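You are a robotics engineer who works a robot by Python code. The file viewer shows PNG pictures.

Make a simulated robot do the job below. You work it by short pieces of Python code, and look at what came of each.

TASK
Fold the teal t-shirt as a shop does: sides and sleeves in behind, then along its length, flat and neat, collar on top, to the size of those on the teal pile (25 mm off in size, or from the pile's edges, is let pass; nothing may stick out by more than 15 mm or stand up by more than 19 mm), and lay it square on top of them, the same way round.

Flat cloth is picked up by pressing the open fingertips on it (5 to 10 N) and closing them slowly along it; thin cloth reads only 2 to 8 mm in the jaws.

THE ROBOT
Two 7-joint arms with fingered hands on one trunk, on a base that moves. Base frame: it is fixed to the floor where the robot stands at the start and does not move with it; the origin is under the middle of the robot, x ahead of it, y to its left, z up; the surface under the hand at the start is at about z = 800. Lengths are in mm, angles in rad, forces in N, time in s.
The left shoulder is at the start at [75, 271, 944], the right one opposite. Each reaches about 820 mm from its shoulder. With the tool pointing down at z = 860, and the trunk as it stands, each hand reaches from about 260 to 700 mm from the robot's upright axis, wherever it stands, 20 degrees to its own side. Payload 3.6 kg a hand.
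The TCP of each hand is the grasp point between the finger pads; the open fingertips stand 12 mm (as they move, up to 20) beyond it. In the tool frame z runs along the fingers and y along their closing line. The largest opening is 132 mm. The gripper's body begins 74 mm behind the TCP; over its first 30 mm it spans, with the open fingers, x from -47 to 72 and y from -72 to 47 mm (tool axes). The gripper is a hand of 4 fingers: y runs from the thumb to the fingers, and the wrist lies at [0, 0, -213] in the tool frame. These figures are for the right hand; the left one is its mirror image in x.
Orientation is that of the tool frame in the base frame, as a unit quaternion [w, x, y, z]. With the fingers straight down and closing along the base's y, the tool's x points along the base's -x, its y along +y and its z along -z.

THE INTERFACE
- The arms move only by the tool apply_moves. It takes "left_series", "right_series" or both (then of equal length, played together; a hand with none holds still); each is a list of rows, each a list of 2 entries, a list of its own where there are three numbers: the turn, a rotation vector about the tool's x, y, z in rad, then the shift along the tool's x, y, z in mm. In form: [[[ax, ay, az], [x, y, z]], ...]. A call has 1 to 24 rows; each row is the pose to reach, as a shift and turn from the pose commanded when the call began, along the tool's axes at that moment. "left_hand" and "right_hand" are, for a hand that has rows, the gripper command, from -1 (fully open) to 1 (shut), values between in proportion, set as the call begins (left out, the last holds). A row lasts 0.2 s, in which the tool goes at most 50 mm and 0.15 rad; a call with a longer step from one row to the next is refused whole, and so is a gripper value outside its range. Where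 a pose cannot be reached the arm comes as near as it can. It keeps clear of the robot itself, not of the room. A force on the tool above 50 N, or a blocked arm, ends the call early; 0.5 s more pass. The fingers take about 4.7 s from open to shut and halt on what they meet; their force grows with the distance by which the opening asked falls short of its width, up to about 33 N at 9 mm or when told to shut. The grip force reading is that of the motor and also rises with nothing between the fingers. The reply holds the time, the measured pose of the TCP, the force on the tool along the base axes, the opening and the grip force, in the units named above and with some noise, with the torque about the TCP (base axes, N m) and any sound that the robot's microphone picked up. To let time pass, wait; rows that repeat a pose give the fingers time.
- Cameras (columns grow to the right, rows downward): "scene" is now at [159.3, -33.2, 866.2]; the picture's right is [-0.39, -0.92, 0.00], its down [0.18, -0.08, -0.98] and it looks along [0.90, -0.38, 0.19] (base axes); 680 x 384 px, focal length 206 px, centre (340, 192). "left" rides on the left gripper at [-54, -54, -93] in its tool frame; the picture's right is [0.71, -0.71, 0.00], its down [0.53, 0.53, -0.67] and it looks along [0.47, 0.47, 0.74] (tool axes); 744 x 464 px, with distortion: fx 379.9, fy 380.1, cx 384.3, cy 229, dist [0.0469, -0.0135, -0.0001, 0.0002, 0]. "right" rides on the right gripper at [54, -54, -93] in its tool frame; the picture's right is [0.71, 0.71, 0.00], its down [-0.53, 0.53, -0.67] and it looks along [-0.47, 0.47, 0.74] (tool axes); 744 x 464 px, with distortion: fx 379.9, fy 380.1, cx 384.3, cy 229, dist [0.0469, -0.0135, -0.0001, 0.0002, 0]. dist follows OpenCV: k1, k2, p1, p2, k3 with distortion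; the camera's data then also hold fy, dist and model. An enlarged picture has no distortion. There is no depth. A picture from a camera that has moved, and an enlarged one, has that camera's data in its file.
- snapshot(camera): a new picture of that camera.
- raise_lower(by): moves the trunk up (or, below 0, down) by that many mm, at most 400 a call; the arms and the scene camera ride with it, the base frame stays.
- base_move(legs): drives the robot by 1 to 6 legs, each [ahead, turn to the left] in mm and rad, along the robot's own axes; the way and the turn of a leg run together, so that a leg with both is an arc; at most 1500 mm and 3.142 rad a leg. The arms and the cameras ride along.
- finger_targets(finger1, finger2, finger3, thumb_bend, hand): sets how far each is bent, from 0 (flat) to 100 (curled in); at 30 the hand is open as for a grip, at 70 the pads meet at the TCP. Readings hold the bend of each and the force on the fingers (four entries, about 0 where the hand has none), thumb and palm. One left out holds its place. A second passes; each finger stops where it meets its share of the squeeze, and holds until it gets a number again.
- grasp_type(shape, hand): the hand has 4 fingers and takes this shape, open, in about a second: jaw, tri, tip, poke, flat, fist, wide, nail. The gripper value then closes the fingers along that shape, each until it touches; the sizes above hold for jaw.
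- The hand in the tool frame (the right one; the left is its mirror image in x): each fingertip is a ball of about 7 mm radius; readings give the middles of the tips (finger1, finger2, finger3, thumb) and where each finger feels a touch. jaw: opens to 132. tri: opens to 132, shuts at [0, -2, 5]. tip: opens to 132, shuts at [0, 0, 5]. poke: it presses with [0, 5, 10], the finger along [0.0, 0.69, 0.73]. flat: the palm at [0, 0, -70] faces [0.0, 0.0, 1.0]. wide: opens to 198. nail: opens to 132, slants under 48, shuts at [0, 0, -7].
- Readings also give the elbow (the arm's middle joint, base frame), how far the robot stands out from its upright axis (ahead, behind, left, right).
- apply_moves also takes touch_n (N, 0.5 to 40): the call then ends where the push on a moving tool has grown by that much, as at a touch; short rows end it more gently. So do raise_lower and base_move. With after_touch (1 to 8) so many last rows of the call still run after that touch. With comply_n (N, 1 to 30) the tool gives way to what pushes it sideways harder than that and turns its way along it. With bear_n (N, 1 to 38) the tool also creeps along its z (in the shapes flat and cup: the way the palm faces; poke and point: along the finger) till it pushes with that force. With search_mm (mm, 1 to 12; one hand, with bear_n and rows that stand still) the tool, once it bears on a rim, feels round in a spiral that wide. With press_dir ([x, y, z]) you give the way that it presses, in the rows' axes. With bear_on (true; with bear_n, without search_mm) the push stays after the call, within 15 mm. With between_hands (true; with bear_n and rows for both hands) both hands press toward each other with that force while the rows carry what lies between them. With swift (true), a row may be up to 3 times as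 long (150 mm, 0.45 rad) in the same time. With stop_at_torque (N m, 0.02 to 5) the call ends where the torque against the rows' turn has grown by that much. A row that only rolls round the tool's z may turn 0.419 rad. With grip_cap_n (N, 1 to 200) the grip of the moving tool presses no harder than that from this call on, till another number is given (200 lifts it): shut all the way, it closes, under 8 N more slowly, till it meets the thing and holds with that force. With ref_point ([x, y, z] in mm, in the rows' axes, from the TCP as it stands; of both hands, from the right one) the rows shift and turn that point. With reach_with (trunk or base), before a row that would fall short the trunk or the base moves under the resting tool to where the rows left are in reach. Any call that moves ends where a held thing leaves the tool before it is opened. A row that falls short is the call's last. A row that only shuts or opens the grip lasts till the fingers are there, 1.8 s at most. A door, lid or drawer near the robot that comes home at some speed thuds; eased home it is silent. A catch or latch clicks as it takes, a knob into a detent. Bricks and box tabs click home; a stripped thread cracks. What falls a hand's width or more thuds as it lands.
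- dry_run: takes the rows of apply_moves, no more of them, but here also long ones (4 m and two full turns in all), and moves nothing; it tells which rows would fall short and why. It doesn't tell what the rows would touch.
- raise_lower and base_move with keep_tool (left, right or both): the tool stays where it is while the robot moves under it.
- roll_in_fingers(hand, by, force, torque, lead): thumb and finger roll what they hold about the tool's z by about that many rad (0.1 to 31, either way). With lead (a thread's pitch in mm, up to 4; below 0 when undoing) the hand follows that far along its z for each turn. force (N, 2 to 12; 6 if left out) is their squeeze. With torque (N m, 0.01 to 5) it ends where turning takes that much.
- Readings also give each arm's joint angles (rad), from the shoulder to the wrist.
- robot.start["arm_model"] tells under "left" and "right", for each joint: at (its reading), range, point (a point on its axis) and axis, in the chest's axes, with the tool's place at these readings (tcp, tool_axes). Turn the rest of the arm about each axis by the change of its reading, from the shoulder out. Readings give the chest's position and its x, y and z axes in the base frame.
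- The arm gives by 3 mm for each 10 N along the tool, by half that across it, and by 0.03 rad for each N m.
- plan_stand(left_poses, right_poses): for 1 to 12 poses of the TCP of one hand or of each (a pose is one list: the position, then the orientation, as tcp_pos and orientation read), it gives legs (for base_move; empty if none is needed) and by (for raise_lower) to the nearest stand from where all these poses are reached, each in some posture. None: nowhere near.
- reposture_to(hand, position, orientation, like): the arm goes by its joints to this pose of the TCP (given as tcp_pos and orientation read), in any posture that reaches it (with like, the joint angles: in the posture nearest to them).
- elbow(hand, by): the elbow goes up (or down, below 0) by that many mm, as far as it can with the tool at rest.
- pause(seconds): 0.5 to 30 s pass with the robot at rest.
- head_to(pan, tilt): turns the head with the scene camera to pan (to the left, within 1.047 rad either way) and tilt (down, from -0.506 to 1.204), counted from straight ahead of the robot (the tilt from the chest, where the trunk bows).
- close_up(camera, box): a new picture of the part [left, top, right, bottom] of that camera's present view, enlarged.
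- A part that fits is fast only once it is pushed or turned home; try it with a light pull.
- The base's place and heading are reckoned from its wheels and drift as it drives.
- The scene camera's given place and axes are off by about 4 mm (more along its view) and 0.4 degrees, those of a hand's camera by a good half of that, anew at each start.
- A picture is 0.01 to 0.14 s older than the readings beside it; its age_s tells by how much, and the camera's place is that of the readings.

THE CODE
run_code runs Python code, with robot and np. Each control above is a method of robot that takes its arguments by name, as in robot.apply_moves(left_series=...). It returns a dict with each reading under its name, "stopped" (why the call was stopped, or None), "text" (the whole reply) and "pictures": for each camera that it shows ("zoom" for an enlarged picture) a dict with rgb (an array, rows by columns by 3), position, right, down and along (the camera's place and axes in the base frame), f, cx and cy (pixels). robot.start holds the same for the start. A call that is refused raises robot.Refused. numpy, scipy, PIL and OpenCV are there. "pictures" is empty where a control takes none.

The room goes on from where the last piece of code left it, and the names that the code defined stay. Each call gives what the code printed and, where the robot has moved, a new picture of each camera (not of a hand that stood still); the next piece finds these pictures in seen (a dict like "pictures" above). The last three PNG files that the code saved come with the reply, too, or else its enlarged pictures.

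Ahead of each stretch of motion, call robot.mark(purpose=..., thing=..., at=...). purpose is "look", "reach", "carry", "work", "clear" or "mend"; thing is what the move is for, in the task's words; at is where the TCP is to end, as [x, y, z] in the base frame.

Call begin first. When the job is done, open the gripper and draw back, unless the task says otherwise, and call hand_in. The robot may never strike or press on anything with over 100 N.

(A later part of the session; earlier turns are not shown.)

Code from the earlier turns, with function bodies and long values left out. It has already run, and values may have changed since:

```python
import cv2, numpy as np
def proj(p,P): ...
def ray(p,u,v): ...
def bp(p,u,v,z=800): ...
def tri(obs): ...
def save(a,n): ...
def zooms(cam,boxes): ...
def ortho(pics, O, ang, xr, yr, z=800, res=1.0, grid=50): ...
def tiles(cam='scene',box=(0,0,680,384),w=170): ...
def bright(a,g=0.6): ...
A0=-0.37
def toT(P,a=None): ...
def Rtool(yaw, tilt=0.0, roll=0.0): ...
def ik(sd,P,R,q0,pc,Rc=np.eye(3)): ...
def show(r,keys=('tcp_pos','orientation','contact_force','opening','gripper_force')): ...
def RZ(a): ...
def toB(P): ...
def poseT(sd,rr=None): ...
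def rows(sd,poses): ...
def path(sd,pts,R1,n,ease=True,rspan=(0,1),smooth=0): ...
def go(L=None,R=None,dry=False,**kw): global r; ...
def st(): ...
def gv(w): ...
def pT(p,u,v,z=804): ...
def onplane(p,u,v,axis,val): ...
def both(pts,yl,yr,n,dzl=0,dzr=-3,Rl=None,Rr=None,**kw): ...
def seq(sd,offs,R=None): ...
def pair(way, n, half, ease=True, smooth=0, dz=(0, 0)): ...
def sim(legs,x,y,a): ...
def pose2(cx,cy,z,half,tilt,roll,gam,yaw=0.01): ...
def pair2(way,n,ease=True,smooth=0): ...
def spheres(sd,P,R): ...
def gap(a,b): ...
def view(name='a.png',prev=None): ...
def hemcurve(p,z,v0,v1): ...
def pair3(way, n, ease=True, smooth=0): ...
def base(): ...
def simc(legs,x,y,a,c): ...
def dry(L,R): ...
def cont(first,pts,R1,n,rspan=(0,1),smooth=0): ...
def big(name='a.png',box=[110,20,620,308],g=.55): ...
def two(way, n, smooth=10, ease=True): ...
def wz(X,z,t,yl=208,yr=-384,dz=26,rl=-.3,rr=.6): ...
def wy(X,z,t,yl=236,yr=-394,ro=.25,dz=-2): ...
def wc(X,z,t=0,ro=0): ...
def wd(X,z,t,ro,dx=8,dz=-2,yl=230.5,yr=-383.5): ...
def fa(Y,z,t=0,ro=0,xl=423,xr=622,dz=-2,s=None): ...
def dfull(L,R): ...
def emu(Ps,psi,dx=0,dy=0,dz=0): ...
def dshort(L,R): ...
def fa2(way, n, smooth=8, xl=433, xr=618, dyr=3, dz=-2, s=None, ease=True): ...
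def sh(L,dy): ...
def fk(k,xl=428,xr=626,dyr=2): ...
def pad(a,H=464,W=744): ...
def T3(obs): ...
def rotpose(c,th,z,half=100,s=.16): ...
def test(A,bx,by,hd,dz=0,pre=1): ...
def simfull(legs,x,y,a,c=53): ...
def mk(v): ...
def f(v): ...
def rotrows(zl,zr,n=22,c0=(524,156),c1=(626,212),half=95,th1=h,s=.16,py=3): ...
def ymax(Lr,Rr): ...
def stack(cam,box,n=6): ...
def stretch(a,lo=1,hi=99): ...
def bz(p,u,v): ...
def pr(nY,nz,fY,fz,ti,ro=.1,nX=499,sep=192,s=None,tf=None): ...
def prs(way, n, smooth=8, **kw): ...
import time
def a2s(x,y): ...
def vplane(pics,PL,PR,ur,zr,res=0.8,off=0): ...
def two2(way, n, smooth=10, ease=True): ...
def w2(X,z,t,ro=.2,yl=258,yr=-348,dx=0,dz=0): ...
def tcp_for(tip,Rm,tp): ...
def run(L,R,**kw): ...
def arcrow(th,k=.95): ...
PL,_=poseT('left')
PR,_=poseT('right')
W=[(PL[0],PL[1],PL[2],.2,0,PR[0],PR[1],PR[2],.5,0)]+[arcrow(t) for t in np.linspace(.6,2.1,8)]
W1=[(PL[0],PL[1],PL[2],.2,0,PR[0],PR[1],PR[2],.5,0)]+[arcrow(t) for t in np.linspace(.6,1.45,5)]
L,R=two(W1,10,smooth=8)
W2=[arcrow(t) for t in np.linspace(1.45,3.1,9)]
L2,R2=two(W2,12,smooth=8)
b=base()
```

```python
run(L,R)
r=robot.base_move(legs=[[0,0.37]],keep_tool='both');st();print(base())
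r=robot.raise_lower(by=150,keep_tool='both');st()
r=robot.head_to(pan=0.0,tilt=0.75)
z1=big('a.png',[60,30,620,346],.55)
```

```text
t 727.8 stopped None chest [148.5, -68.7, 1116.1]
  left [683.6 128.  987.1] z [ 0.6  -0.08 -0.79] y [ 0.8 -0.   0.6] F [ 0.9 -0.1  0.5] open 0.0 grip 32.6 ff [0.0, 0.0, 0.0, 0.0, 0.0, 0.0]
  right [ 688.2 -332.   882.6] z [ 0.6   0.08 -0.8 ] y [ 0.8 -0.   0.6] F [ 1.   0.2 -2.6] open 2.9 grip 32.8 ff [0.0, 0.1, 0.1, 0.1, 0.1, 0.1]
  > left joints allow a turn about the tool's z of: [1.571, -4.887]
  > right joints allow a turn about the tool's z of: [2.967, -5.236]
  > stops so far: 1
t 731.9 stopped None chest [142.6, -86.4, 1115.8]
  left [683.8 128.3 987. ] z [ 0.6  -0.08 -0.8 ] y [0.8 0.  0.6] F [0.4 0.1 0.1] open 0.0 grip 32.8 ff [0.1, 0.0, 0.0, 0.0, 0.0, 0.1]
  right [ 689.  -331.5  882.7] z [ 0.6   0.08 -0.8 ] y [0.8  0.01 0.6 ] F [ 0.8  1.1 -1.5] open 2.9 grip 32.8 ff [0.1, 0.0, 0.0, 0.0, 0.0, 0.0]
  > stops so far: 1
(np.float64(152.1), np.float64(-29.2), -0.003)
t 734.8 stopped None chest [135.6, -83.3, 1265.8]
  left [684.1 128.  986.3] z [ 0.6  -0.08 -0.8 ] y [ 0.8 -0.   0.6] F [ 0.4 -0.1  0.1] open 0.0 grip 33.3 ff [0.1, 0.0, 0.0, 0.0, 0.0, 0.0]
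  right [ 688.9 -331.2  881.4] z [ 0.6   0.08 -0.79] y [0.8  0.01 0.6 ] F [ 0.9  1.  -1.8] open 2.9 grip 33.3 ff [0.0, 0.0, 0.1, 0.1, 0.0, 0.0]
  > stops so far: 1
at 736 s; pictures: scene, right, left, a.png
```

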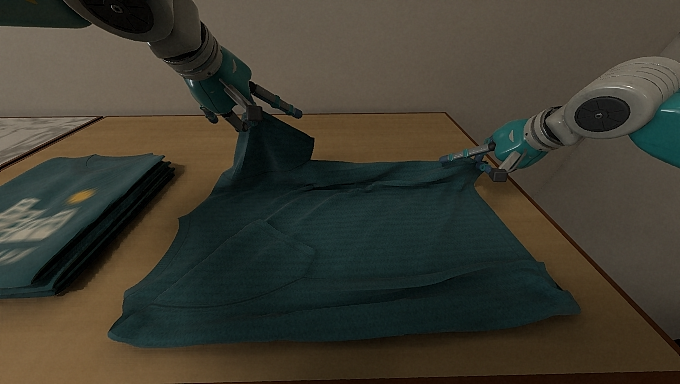

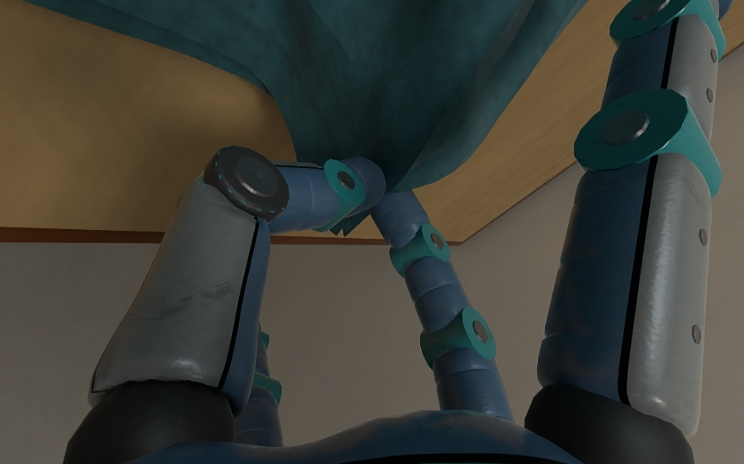

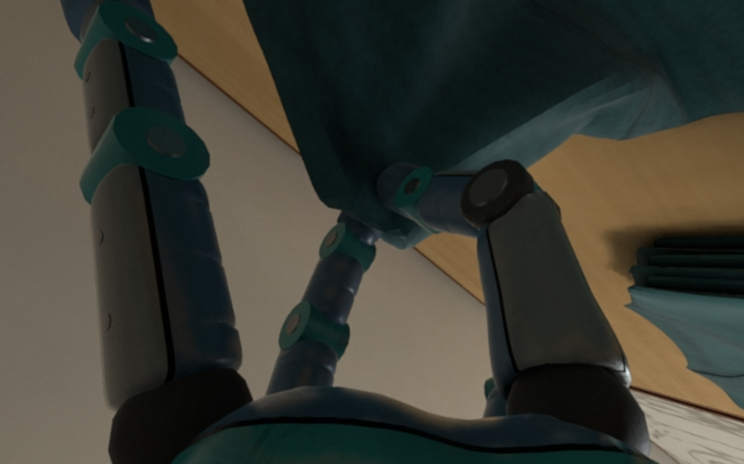

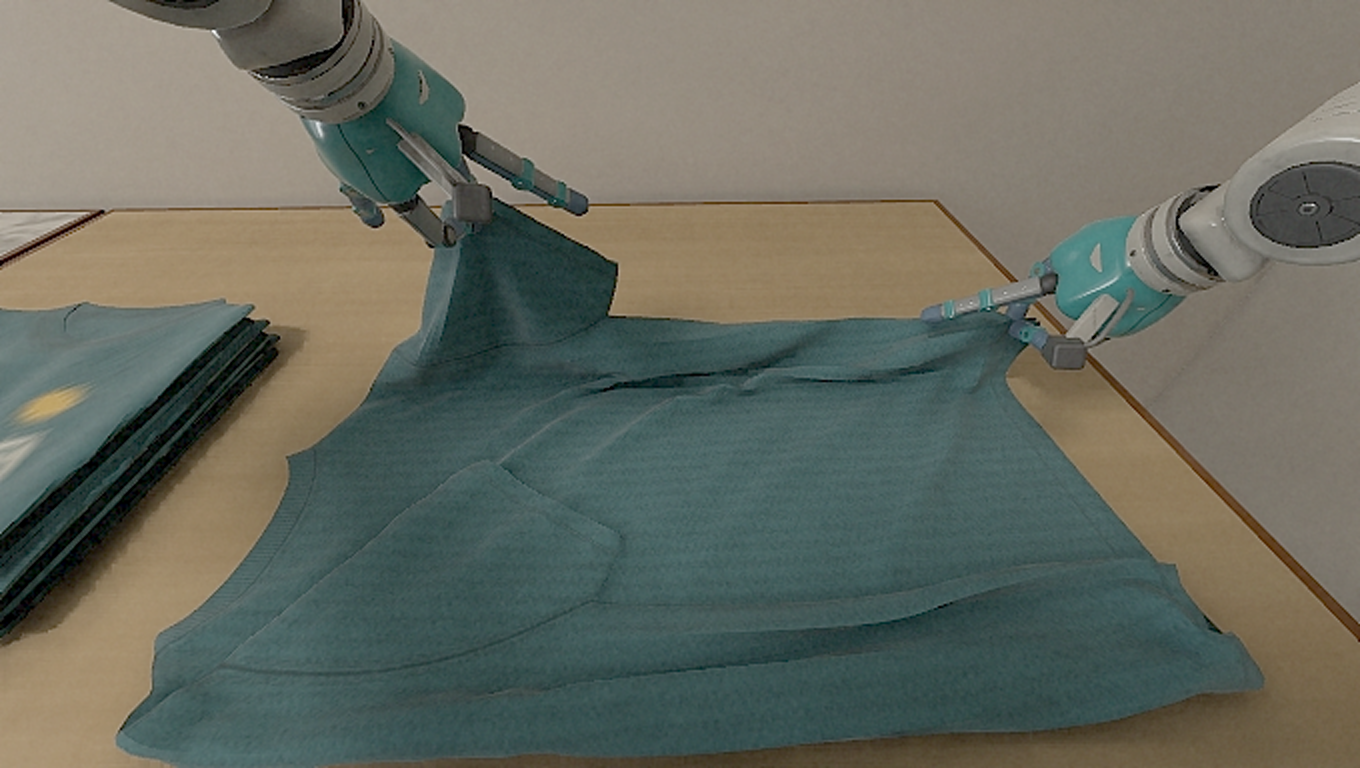

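```python
PL,_=poseT('left');PR,_=poseT('right')
W2=[(PL[0],PL[1],PL[2],.65,-.08,PR[0],PR[1],PR[2],.65,.08)]+[arcrow(t) for t in np.linspace(1.7,2.75,6)]
L2,R2=two(W2,12,smooth=8);run(L2,R2)
r=robot.head_to(pan=0.0,tilt=0.9)
z1=big('a.png',[60,20,620,336],.55)
```

```text
t 739.0 stopped None chest [135.3, -83.5, 1267.0]
  left [491. 121. 877.] z [ 0.65 -0.08 -0.76] y [ 0.76 -0.    0.65] F [ 0.4 -0.3  0.2] open 0.1 grip 32.6 ff [0.0, 0.1, 0.0, 0.0, 0.0, 0.1]
  right [ 614.7 -334.7  842.5] z [ 0.65  0.08 -0.76] y [0.76 0.   0.65] F [ 0.9  1.2 -1.4] open 3.0 grip 33.2 ff [0.0, 0.0, 0.0, 0.0, 0.0, 0.0]
  > left joints allow a turn about the tool's z of: [2.967, -3.142]
  > right joints allow a turn about the tool's z of: [2.443, -5.76]
  > stops so far: 1
at 740 s; pictures: scene, right, left, a.png
```

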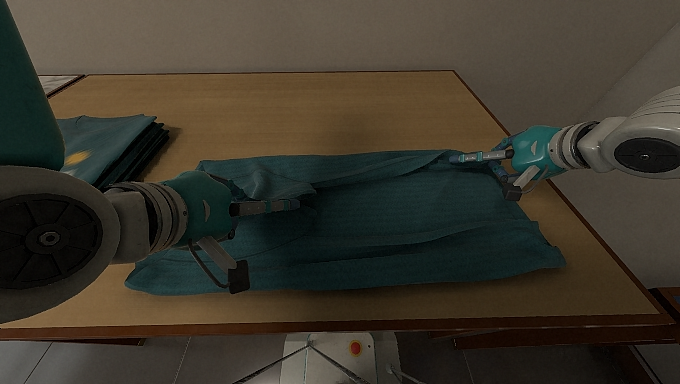

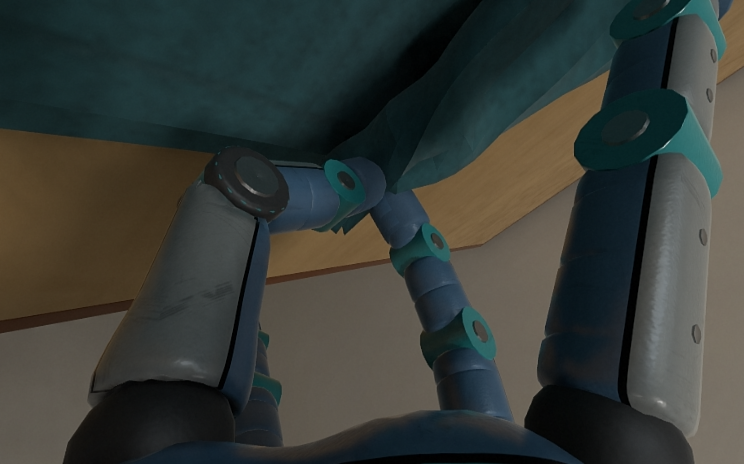

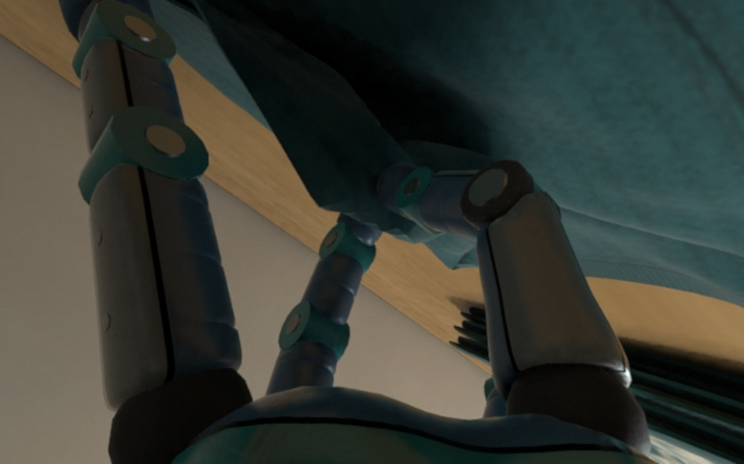

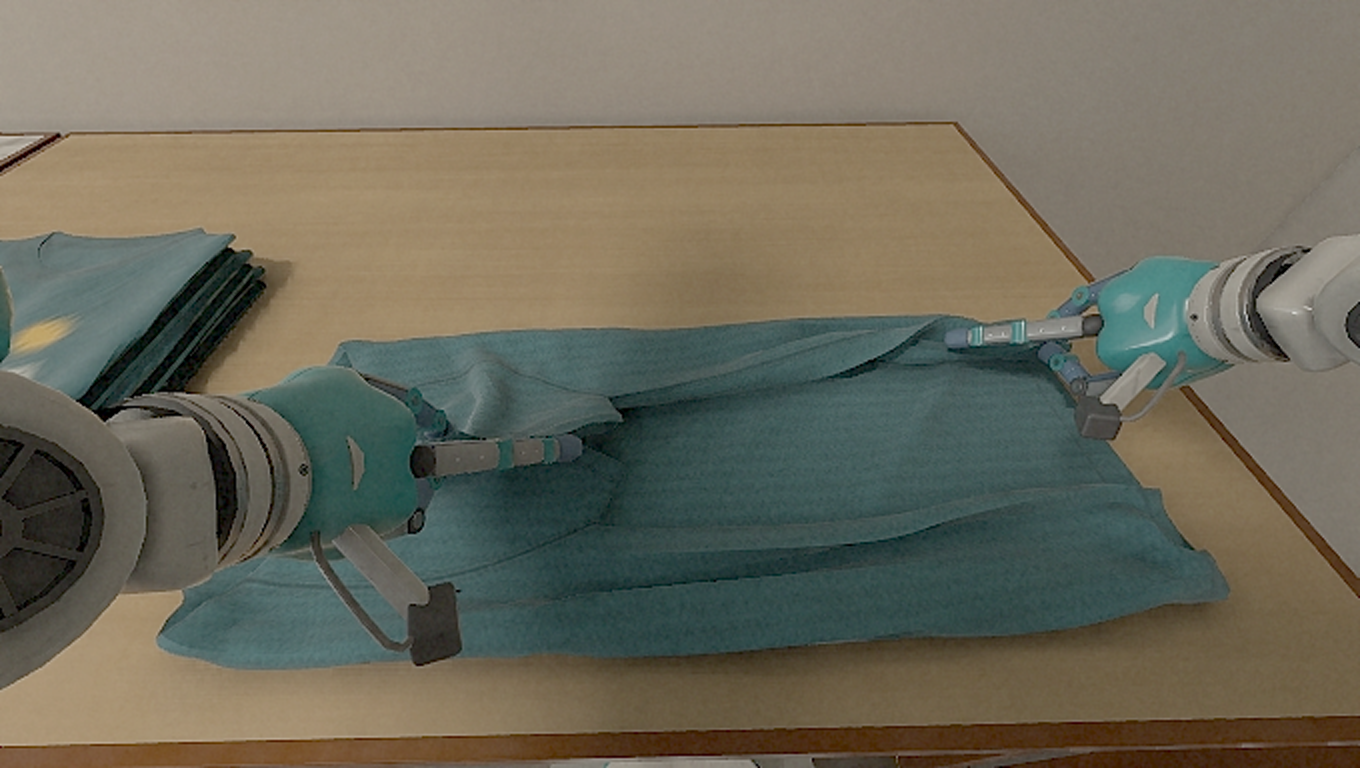

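```python
tl=tiles('scene',(110,120,590,310),w=165)
img,raw=ortho(tl,(0,0),A0,(330,760),(-430,350),z=812,res=0.6,grid=50);save(bright(img*1.25,.8).clip(0,255),'a.png')
z1=big('b.png',[300,125,540,225],.5)
```

```text
at 740 s; pictures: a.png, b.png
```

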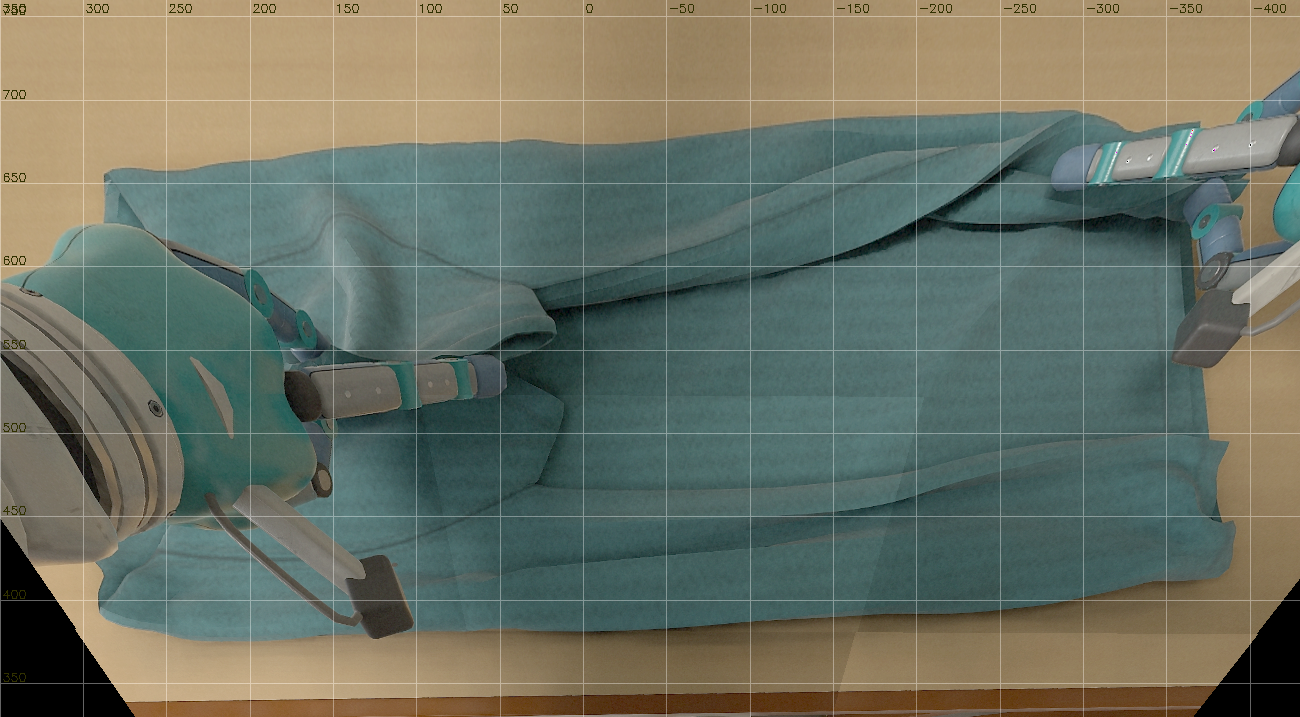

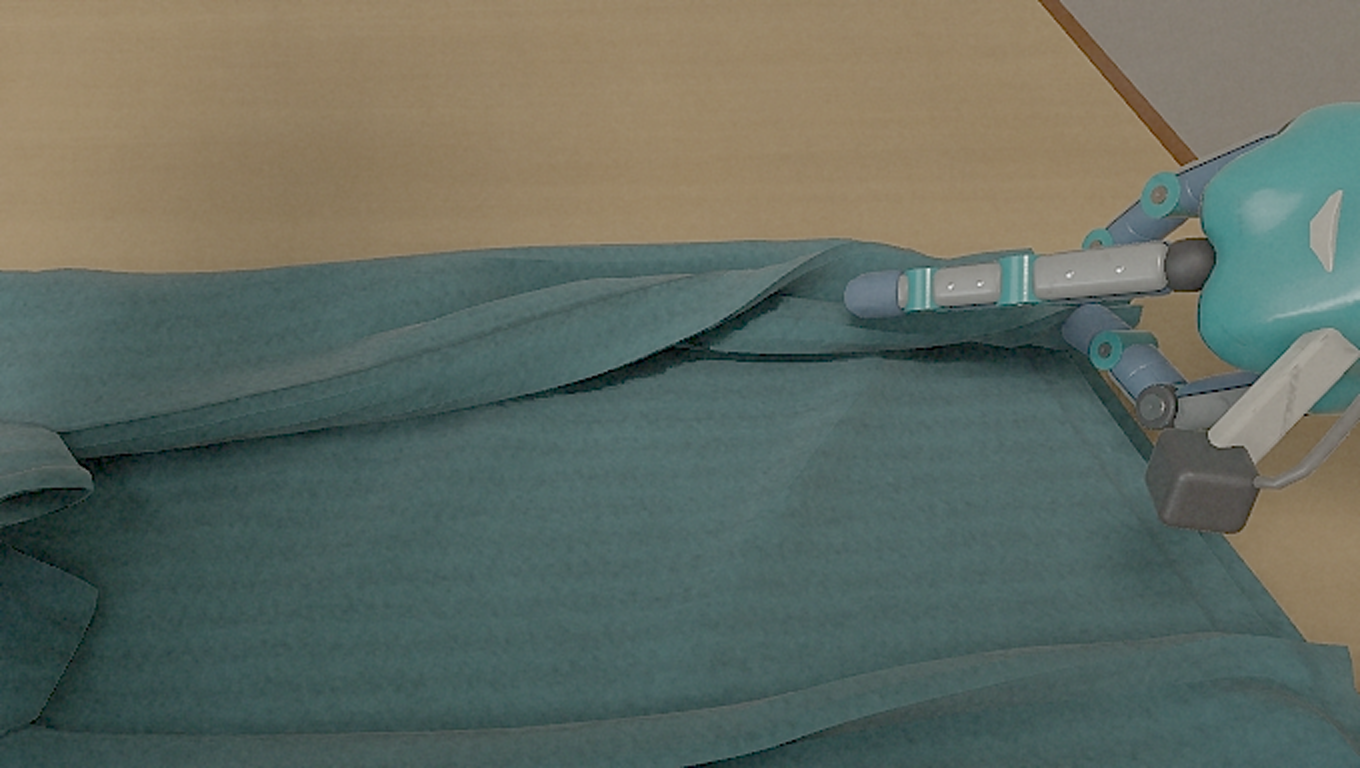

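```python
PL,_=poseT('left');PR,_=poseT('right')
W=[(PL[0],PL[1],PL[2],.71,-.08,PR[0],PR[1],PR[2],.71,.08),(476,121,862,.7,-.05,597,-339,841,.75,.05),(470,121,846,.55,-.03,592,-340,834,.6,.03)]
run(*two(W,7,smooth=5))
robot.mark(purpose="clear",thing="teal t-shirt (let go of the second side fold)",at=toB([430,200,960]).round().tolist())
L=seq('left',[[0,0,0],[0,0,1],[-1,0,2],[-4,0,2],[-10,0,2],[-20,0,1],[-34,0,0],[-50,0,1]])
R=seq('right',[[0,0,0],[0,0,1],[-1,0,3],[-4,0,3],[-10,0,2],[-20,0,1],[-34,0,0],[-50,0,1]])
L=cont(L,[[408,125,870],[430,230,960],[470,330,1000]],Rtool(0,.2,0),11,smooth=20)
R=cont(R,[[528,-340,855],[520,-380,930],[520,-420,980]],Rtool(0,.2,0),11,smooth=20)
run(L,R,left_hand=gv(44),right_hand=gv(44))
tl=tiles('scene',(110,120,590,310),w=165)
img,raw=ortho(tl,(0,0),A0,(330,760),(-430,350),z=812,res=0.6,grid=50);save(bright(img*1.25,.8).clip(0,255),'a.png')
z1=big('b.png',[100,70,600,352],.5)
```

```text
t 741.9 stopped None chest [135.6, -83.5, 1265.7]
  left [469.4 120.6 846.3] z [ 0.52 -0.03 -0.85] y [0.85 0.01 0.52] F [ 0.6 -0.2  0.3] open 0.1 grip 32.5 ff [0.0, 0.1, 0.0, 0.0, 0.0, 0.0]
  right [ 592.5 -339.8  834.6] z [ 0.56  0.03 -0.83] y [0.83 0.   0.56] F [ 0.8  0.9 -1.2] open 3.0 grip 33.0 ff [0.1, 0.0, 0.1, 0.0, 0.0, 0.0]
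  > left joints allow a turn about the tool's z of: [2.967, -3.84]
  > right joints allow a turn about the tool's z of: [2.443, -5.585]
  > stops so far: 1
Traceback (most recent call last):
  File "code227", line 9, in <module>
    run(L,R,left_hand=gv(44),right_hand=gv(44))
    ~~~^^^^^^^^^^^^^^^^^^^^^^^^^^^^^^^^^^^^^^^^
  File "code210", line 4, in run
    if not t.startswith('every'): raise Exception(t)
                                  ^^^^^^^^^^^^^^^^^^
Exception: left row 12, 13, 14, 15, 16, 17, 18, 19  s end (1 is at the shoulder) short by 25.0 mm and 0.035 rad
at 742 s; pictures: scene, right, left
```

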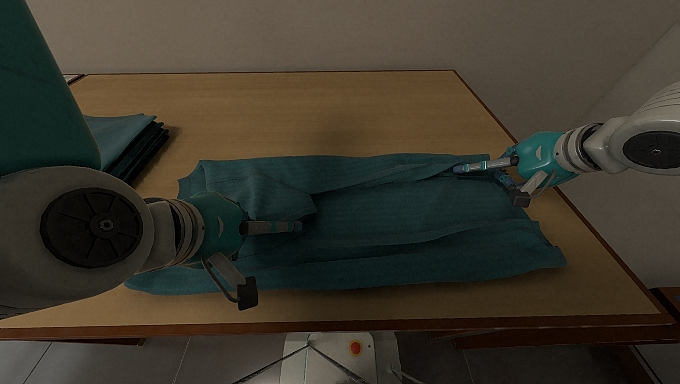

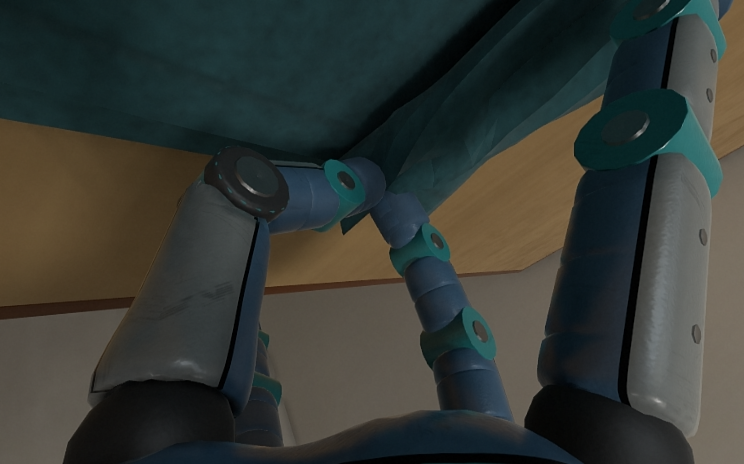

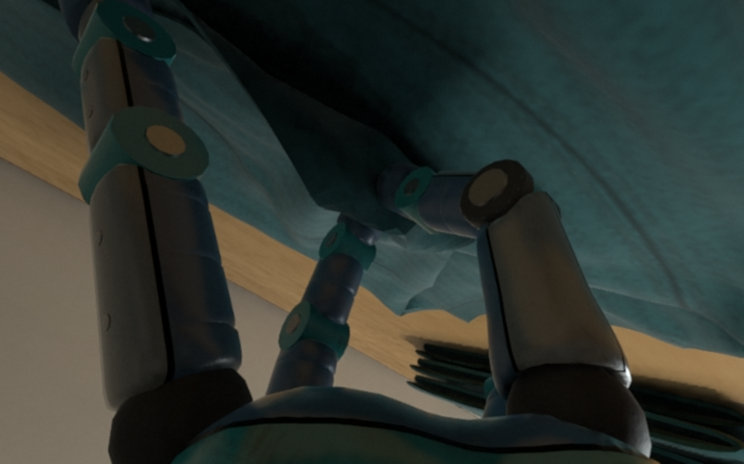

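```python
L=seq('left',[[0,0,0],[0,0,1],[-1,0,2],[-4,0,2],[-10,0,2],[-20,0,1],[-34,0,0],[-48,0,1]])
R=seq('right',[[0,0,0],[0,0,1],[-1,0,3],[-4,0,3],[-10,0,2],[-20,0,1],[-34,0,0],[-50,0,1]])
L=cont(L,[[425,122,875],[510,160,945],[600,200,1060]],Rtool(0,.1,0),12,smooth=15,rspan=(0,.6))
R=cont(R,[[528,-340,855],[540,-380,930],[600,-400,1020]],Rtool(0,.2,0),12,smooth=20)
run(L,R,left_hand=gv(44),right_hand=gv(44))
tl=tiles('scene',(110,120,590,310),w=165)
img,raw=ortho(tl,(0,0),A0,(330,760),(-430,350),z=812,res=0.6,grid=50);save(bright(img*1.25,.8).clip(0,255),'a.png')
z1=big('b.png',[100,70,600,352],.5)
```

```text
t 747.1 stopped None chest [135.3, -83.5, 1266.5]
  left [ 600.4  199.5 1060.2] z [ 0.1   0.   -0.99] y [ 0.99 -0.    0.1 ] F [ 0.2 -0.   0.1] open 44.5 grip 0.2 ff [0.1, 0.0, 0.0, 0.1, 0.0, 0.0]
  right [ 600.  -400.9 1019.3] z [ 0.2   0.   -0.98] y [ 0.98 -0.    0.2 ] F [ 0.5  0.7 -0.7] open 44.3 grip 0.0 ff [0.0, 0.0, 0.0, 0.1, 0.0, 0.1]
  > left joints allow a turn about the tool's z of: [0.873, -5.236]
  > right joints allow a turn about the tool's z of: [2.443, -3.84]
  > stops so far: 1
at 747 s; pictures: scene, right, left, a.png, b.png
```

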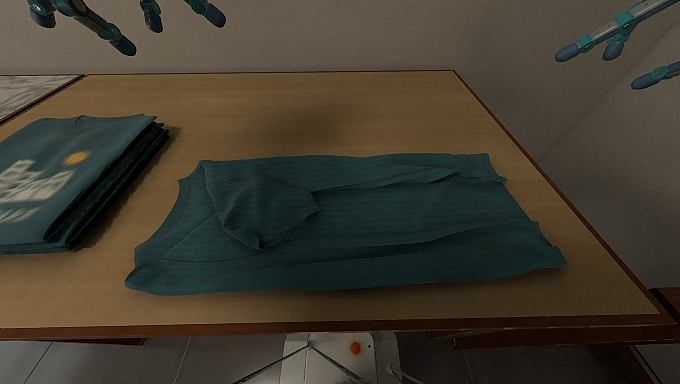

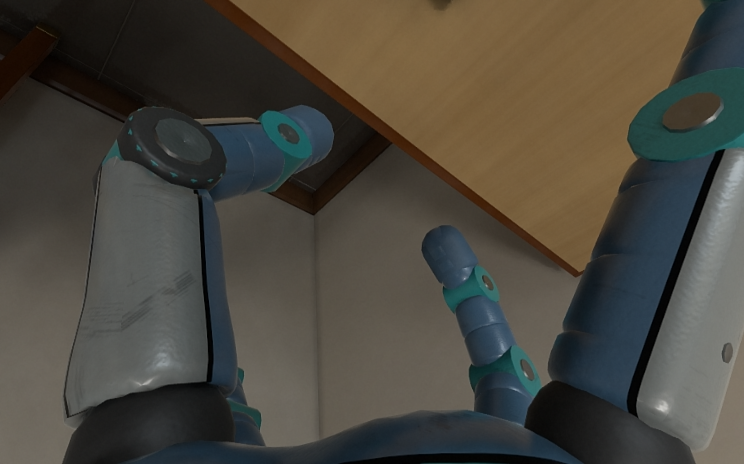

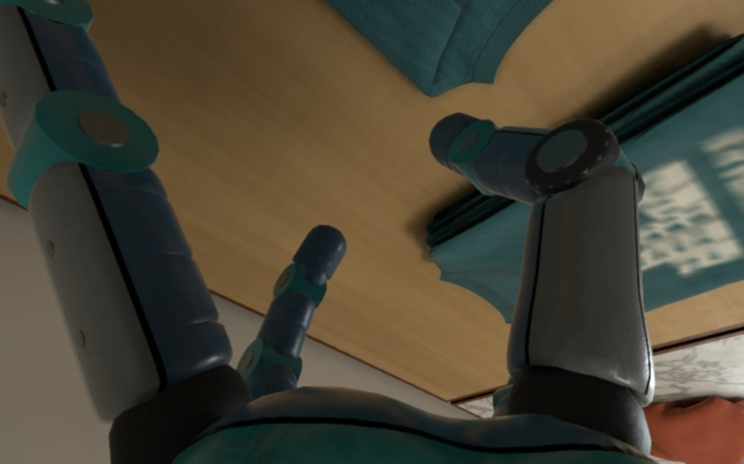

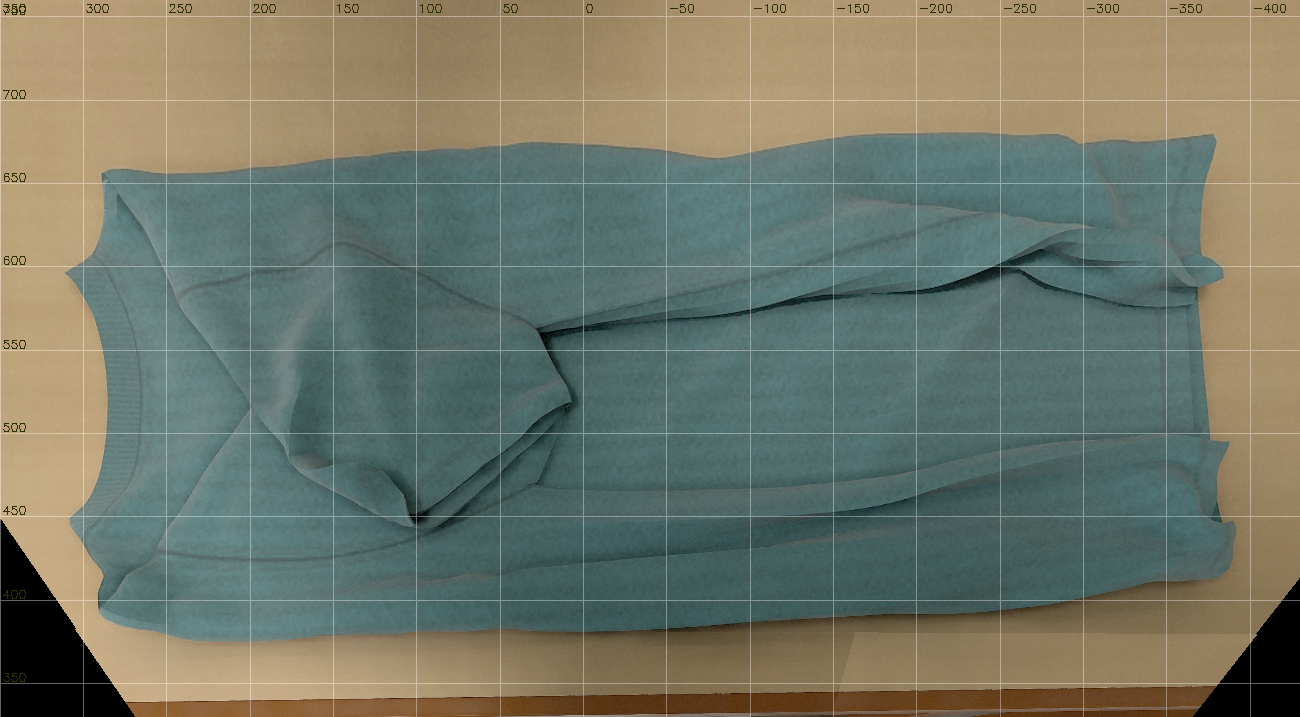

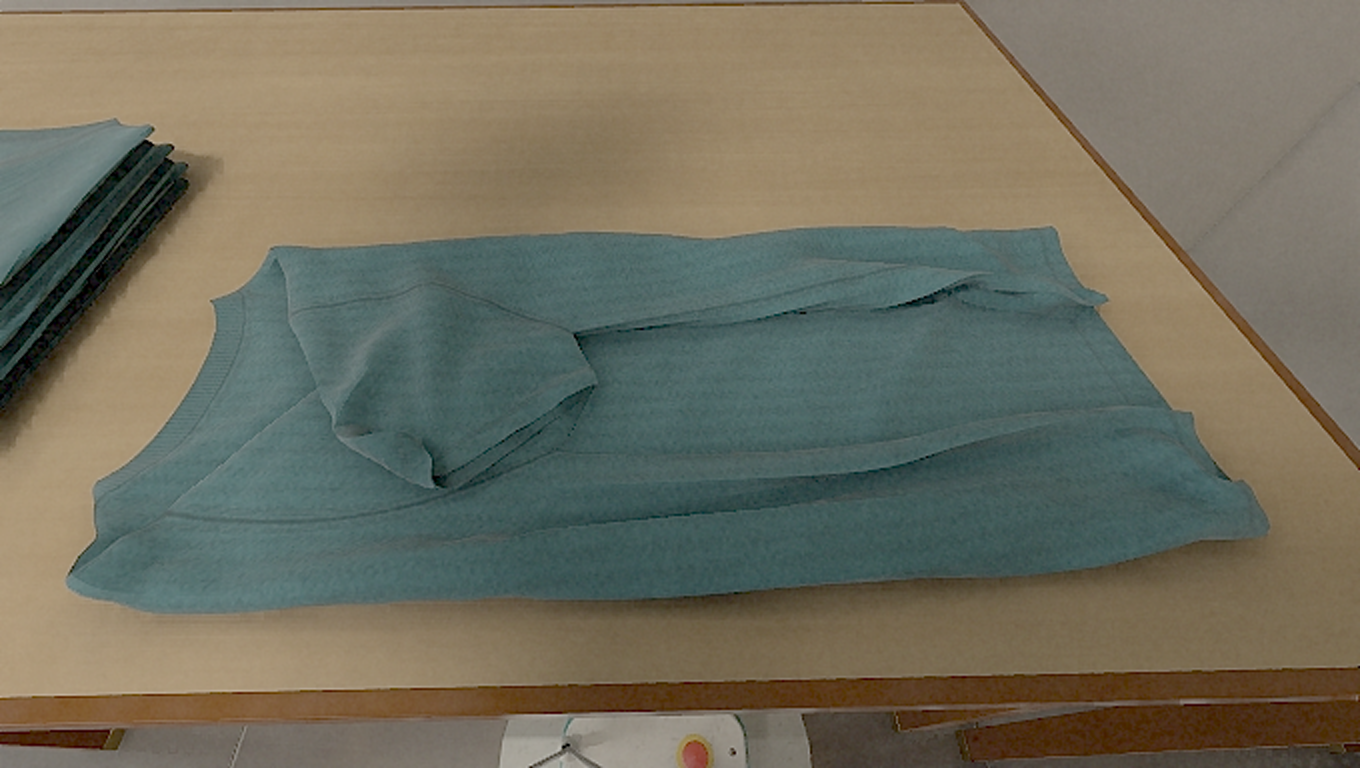

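```python
def tstack(box,w=150,n=3):
    T=[tiles('scene',box,w=w) for i in range(n)];out=[]
    for k in range(len(T[0])):
        p=dict(T[0][k]);p['rgb']=np.clip(np.mean([t[k]['rgb'].astype(np.float32) for t in T],0)*2,0,255).astype(np.uint8);out.append(p)
    return out
def boxfor(xr,yr,z=810):
    p=robot.snapshot(camera='scene')['pictures']['scene']
    uv=np.array([proj(p,toB([x,y,z])) for x in xr for y in yr])
    return (int(max(0,uv[:,0].min())),int(max(0,uv[:,1].min()-12)),int(min(680,uv[:,0].max())),int(min(384,uv[:,1].max())))
bx=boxfor((365,700),(-400,330));print(bx)
V1=tstack(bx,w=130,n=3);print(len(V1))
robot.mark(purpose="reach",thing="teal t-shirt (far sleeve tip)",at=toB([455,120,835]).round().tolist())
r=robot.raise_lower(by=-110);st()
r=robot.head_to(pan=0.0,tilt=0.85)
bx=boxfor((365,700),(-400,330));print(bx)
V2=tstack(bx,w=150,n=3);print(len(V2))
save(np.zeros((8,8,3)),'a.png')
```

```text
(84, 136, 601, 304)
15
t 749.0 stopped None chest [139.4, -84.9, 1155.4]
  left [599.8 199.5 951.3] z [ 0.1   0.01 -0.99] y [ 0.99 -0.    0.1 ] F [ 0.3  0.3 -0.2] open 44.5 grip 0.0 ff [0.0, 0.0, 0.0, 0.0, 0.1, 0.0]
  right [ 599.4 -401.2  910.6] z [ 0.2   0.01 -0.98] y [ 0.98 -0.    0.2 ] F [ 0.3  0.6 -0.8] open 44.3 grip 0.1 ff [0.1, 0.1, 0.1, 0.0, 0.1, 0.0]
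  > stops so far: 1
(0, 105, 680, 298)
15
at 750 s; pictures: scene, right, left, a.png
```

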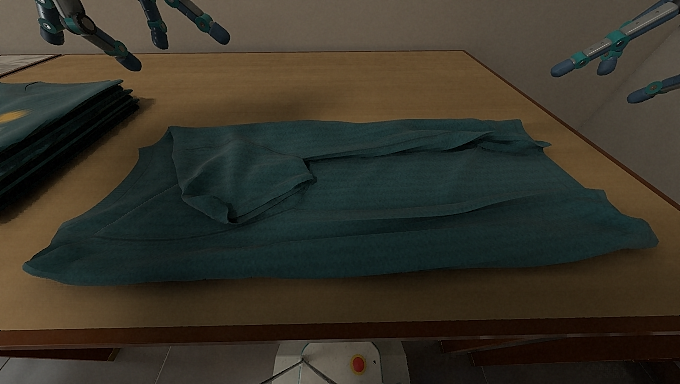

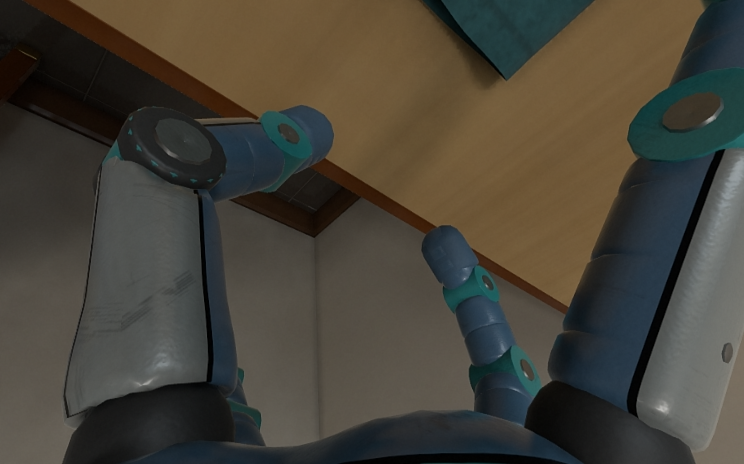

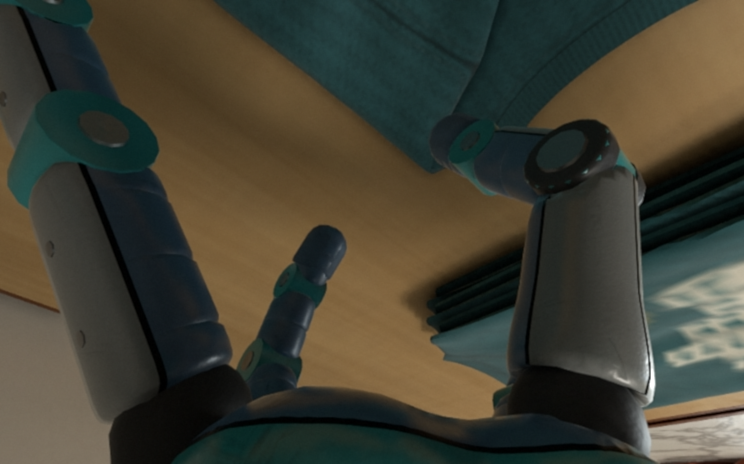

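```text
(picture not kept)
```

```python
from scipy.ndimage import gaussian_filter as gf, median_filter
def og(pics,xr,yr,z,res):
    xs=np.arange(xr[1],xr[0],-res);ys=np.arange(yr[1],yr[0],-res)
    out=np.full((len(xs),len(ys)),np.nan,np.float32)
    for p in pics:
        if 'g' not in p:
            g=np.log(p['rgb'].astype(np.float32).sum(2)+20);p['g']=cv2.GaussianBlur(g,(0,0),1.0)
        C=toT(p['position']);M=RZ(-A0);ri,do,al=M@np.array(p['right']),M@np.array(p['down']),M@np.array(p['along'])
        K=np.array([[p['f'],0,p['cx']-.5],[0,p['f'],p['cy']-.5],[0,0,1]])
        H=K@np.array([ri,do,al])@np.array([[0,-res,xr[1]-C[0]],[-res,0,yr[1]-C[1]],[0,0,z-C[2]]])
        w=cv2.warpPerspective(p['g'],H,(len(ys),len(xs)),flags=cv2.INTER_LINEAR|cv2.WARP_INVERSE_MAP,borderValue=float('nan'))
        m=~np.isnan(w);out[m]=w[m]
    return out
def hmap(V1,V2,xr,yr,zs,res=0.8,win=5):
    S=[]
    for z in zs:
        a=og(V1,xr,yr,z,res);b=og(V2,xr,yr,z,res);ok=~(np.isnan(a)|np.isnan(b))
        a=np.nan_to_num(a,nan=5);b=np.nan_to_num(b,nan=5)
        G=lambda x,s:cv2.GaussianBlur(x,(0,0),s)
        a=G(a,.8)-G(a,3);b=G(b,.8)-G(b,3)
        a=a/np.sqrt(G(a*a,2)+1e-5);b=b/np.sqrt(G(b*b,2)+1e-5)
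        s=G(a*b,win)/np.sqrt(G(a*a,win)*G(b*b,win)+1e-9);s[~ok]=-1;S.append(s)
    S=np.array(S);return np.array(zs)[S.argmax(0)],S.max(0)
def showh(Hm,Q,xr,yr,res,z0,z1,name,qmin=.3,step=25):
    c=cv2.applyColorMap(np.clip((Hm-z0)/(z1-z0)*255,0,255).astype(np.uint8),cv2.COLORMAP_JET)[...,::-1].copy();c[Q<qmin]=60
    k=1300/c.shape[1] if c.shape[1]>c.shape[0]*1.4 else 900/c.shape[0]
    c=cv2.resize(c,None,fx=k,fy=k,interpolation=cv2.INTER_NEAREST)
    for x in range(int(np.ceil(xr[0]/step))*step,xr[1],step):
        for y in range(int(np.ceil(yr[0]/step))*step,yr[1],step):
            i=int((xr[1]-x)/res);j=int((yr[1]-y)/res)
            if i<Hm.shape[0] and j<Hm.shape[1] and Q[i,j]>qmin: cv2.putText(c,'%d'%(np.median(Hm[max(0,i-3):i+4,max(0,j-3):j+4])-z0),(int(j*k)-8,int(i*k)+4),0,.42,(255,255,255),1)
        cv2.putText(c,str(x),(0,int((xr[1]-x)/res*k)+4),0,.4,(255,255,0),1)
    for y in range(int(np.ceil(yr[0]/50))*50,yr[1],50):cv2.putText(c,str(y),(int((yr[1]-y)/res*k)-12,10),0,.4,(255,255,0),1)
    save(c,name)
t0=time.time();xr=(355,705);yr=(-410,340)
Hm,Q=hmap(V1,V2,xr,yr,np.arange(794,856,1.5));print(time.time()-t0)
showh(Hm,Q,xr,yr,.8,800,845,'a.png')
```

```text
4.2662811279296875
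at 750 s; pictures: a.png
```

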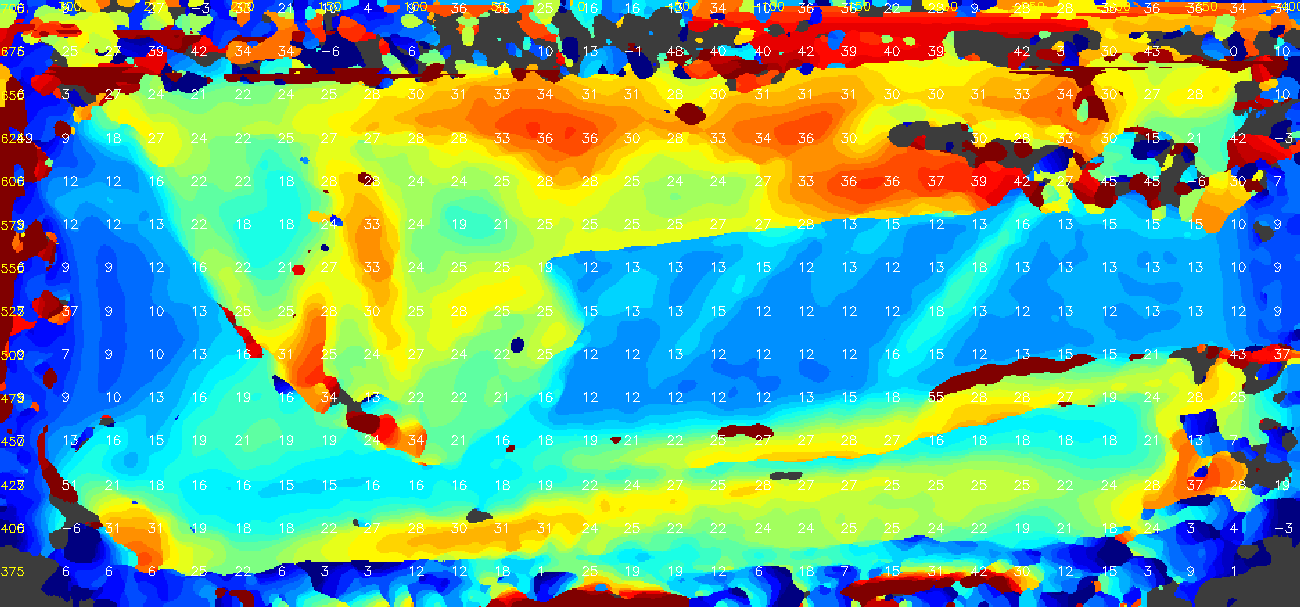

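```python
robot.mark(purpose="work",thing="teal t-shirt (smooth the far sleeve flat)",at=toB([500,150,818]).round().tolist())
yw=1.85;d=np.array([np.cos(yw),np.sin(yw),0])
P0=np.array([517,98,0.])
run(path('left',[P0+[20,20,890],P0+[0,0,850]],Rtool(yw),14,smooth=15),None,left_hand=gv(20))
print(r['left_fingertips'])
go(seq('left',[[0,0,-3*i] for i in range(1,14)]),None,touch_n=3.5)
go(seq('left',[d*48*min(1,i/18) for i in range(1,20)]),None,left_hand=gv(118),bear_n=4)
run(path('left',[poseT('left')[0]+[0,0,30],[560,230,960]],None,8,smooth=15),None)
z1=big('a.png',[60,100,400,292],.5)
```

```text
Traceback (most recent call last):
  File "code231", line 4, in <module>
    run(path('left',[P0+[20,20,890],P0+[0,0,850]],Rtool(yw),14,smooth=15),None,left_hand=gv(20))
    ~~~^^^^^^^^^^^^^^^^^^^^^^^^^^^^^^^^^^^^^^^^^^^^^^^^^^^^^^^^^^^^^^^^^^^^^^^^^^^^^^^^^^^^^^^^^
  File "code210", line 5, in run
    return go(L,R,**kw)
  File "code11", line 30, in go
    r=robot.apply_moves(**a,**kw);st();return r
Refused: row 3 steps farther than a row can; nothing moved
at 750 s; pictures: scene
```

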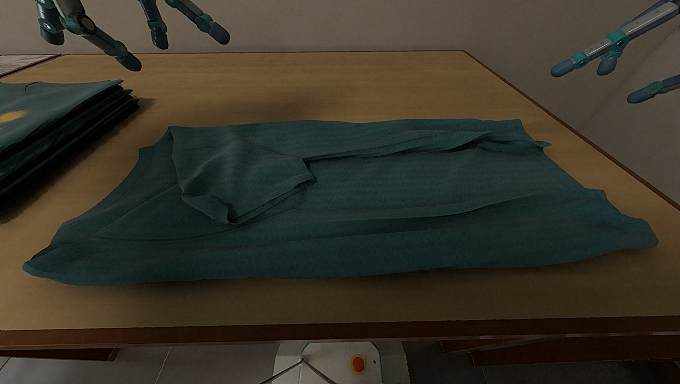

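```python
run(path('left',[P0+[20,20,890],P0+[0,0,850]],Rtool(yw),16,smooth=15),None,left_hand=gv(20))
print(r['left_fingertips'])
go(seq('left',[[0,0,-3*i] for i in range(1,14)]),None,touch_n=3.5)
go(seq('left',[d*48*min(1,i/18) for i in range(1,20)]),None,left_hand=gv(118),bear_n=4)
run(path('left',[poseT('left')[0]+[0,0,30],[560,230,960]],None,8,smooth=15),None)
z1=big('a.png',[60,100,400,292],.5)
```

```text
t 753.6 stopped None chest [139.7, -84.9, 1155.3]
  left [517.4  97.8 850. ] z [-0. -0. -1.] y [-0.28  0.96 -0.  ] F [ 0.  -0.1  0.2] open 20.0 grip 0.0 ff [0.1, 0.2, 0.1, 0.1, 0.1, 0.0]
  right [ 599.5 -401.   909.6] z [ 0.2   0.01 -0.98] y [ 0.98 -0.    0.2 ] F [ 0.3  0.6 -0.8] open 44.3 grip 0.0 ff [0.0, 0.0, 0.1, 0.0, 0.0, 0.0]
  > left joints allow a turn about the tool's z of: [3.316, -2.793]
  > stops so far: 1
[[-91.7, -0.1, -6.1], [0.2, 17.2, 5.1], [90.3, 0.2, -4.2], [0.6, -17.1, 5.1]]
t 756.7 stopped stopped in row 13 (left hand): the force on the tool changed by as much as was asked; the commanded pose now lies on the row's line, as far along as the tool got chest [139.5, -84.9, 1155.3]
  left [517.4  97.2 819. ] z [-0. -0. -1.] y [-0.28  0.96 -0.  ] F [0.7 0.4 2.9] open 20.4 grip 0.0 ff [0.1, 0.0, 0.0, 0.1, 0.0, 0.1]
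  right [ 599.3 -401.   909.6] z [ 0.2   0.01 -0.98] y [ 0.98 -0.    0.2 ] F [ 0.2  0.6 -0.7] open 44.3 grip 0.1 ff [0.0, 0.0, 0.1, 0.1, 0.0, 0.1]
  > left joints allow a turn about the tool's z of: [3.316, -3.142]
  > stops so far: 1
  > stopped in row 13 (left hand): the force on the tool changed by as much as was asked; the commanded pose now lies on the row's line, as far along as the tool got
t 760.8 stopped None chest [139.5, -85.1, 1155.3]
  left [503.6 143.2 816.6] z [-0. -0. -1.] y [-0.28  0.96 -0.  ] F [-0.  -2.2  3.8] open 40.8 grip 0.7 ff [0.0, 0.1, 0.1, 0.1, 0.0, 0.0]
  right [ 599.3 -401.2  909.5] z [ 0.2   0.01 -0.98] y [ 0.98 -0.    0.2 ] F [ 0.2  0.7 -0.7] open 44.3 grip 0.1 ff [0.0, 0.0, 0.0, 0.0, 0.0, 0.0]
  > left joints allow a turn about the tool's z of: [3.316, -3.142]
  > stops so far: 1
t 762.9 stopped None chest [139.7, -85.0, 1155.3]
  left [559.6 230.7 959.2] z [-0.01 -0.   -1.  ] y [-0.27  0.96 -0.  ] F [-0.   0.1  0.2] open 116.3 grip 0.0 ff [0.0, 0.1, 0.0, 0.0, 0.0, 0.0]
  right [ 599.4 -401.1  909.6] z [ 0.2   0.01 -0.98] y [ 0.98 -0.    0.2 ] F [ 0.1  0.7 -0.7] open 44.3 grip 0.0 ff [0.0, 0.1, 0.0, 0.0, 0.1, 0.0]
  > left joints allow a turn about the tool's z of: [2.793, -3.142]
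  > stops so far: 1
at 763 s; pictures: scene, left, a.png
```

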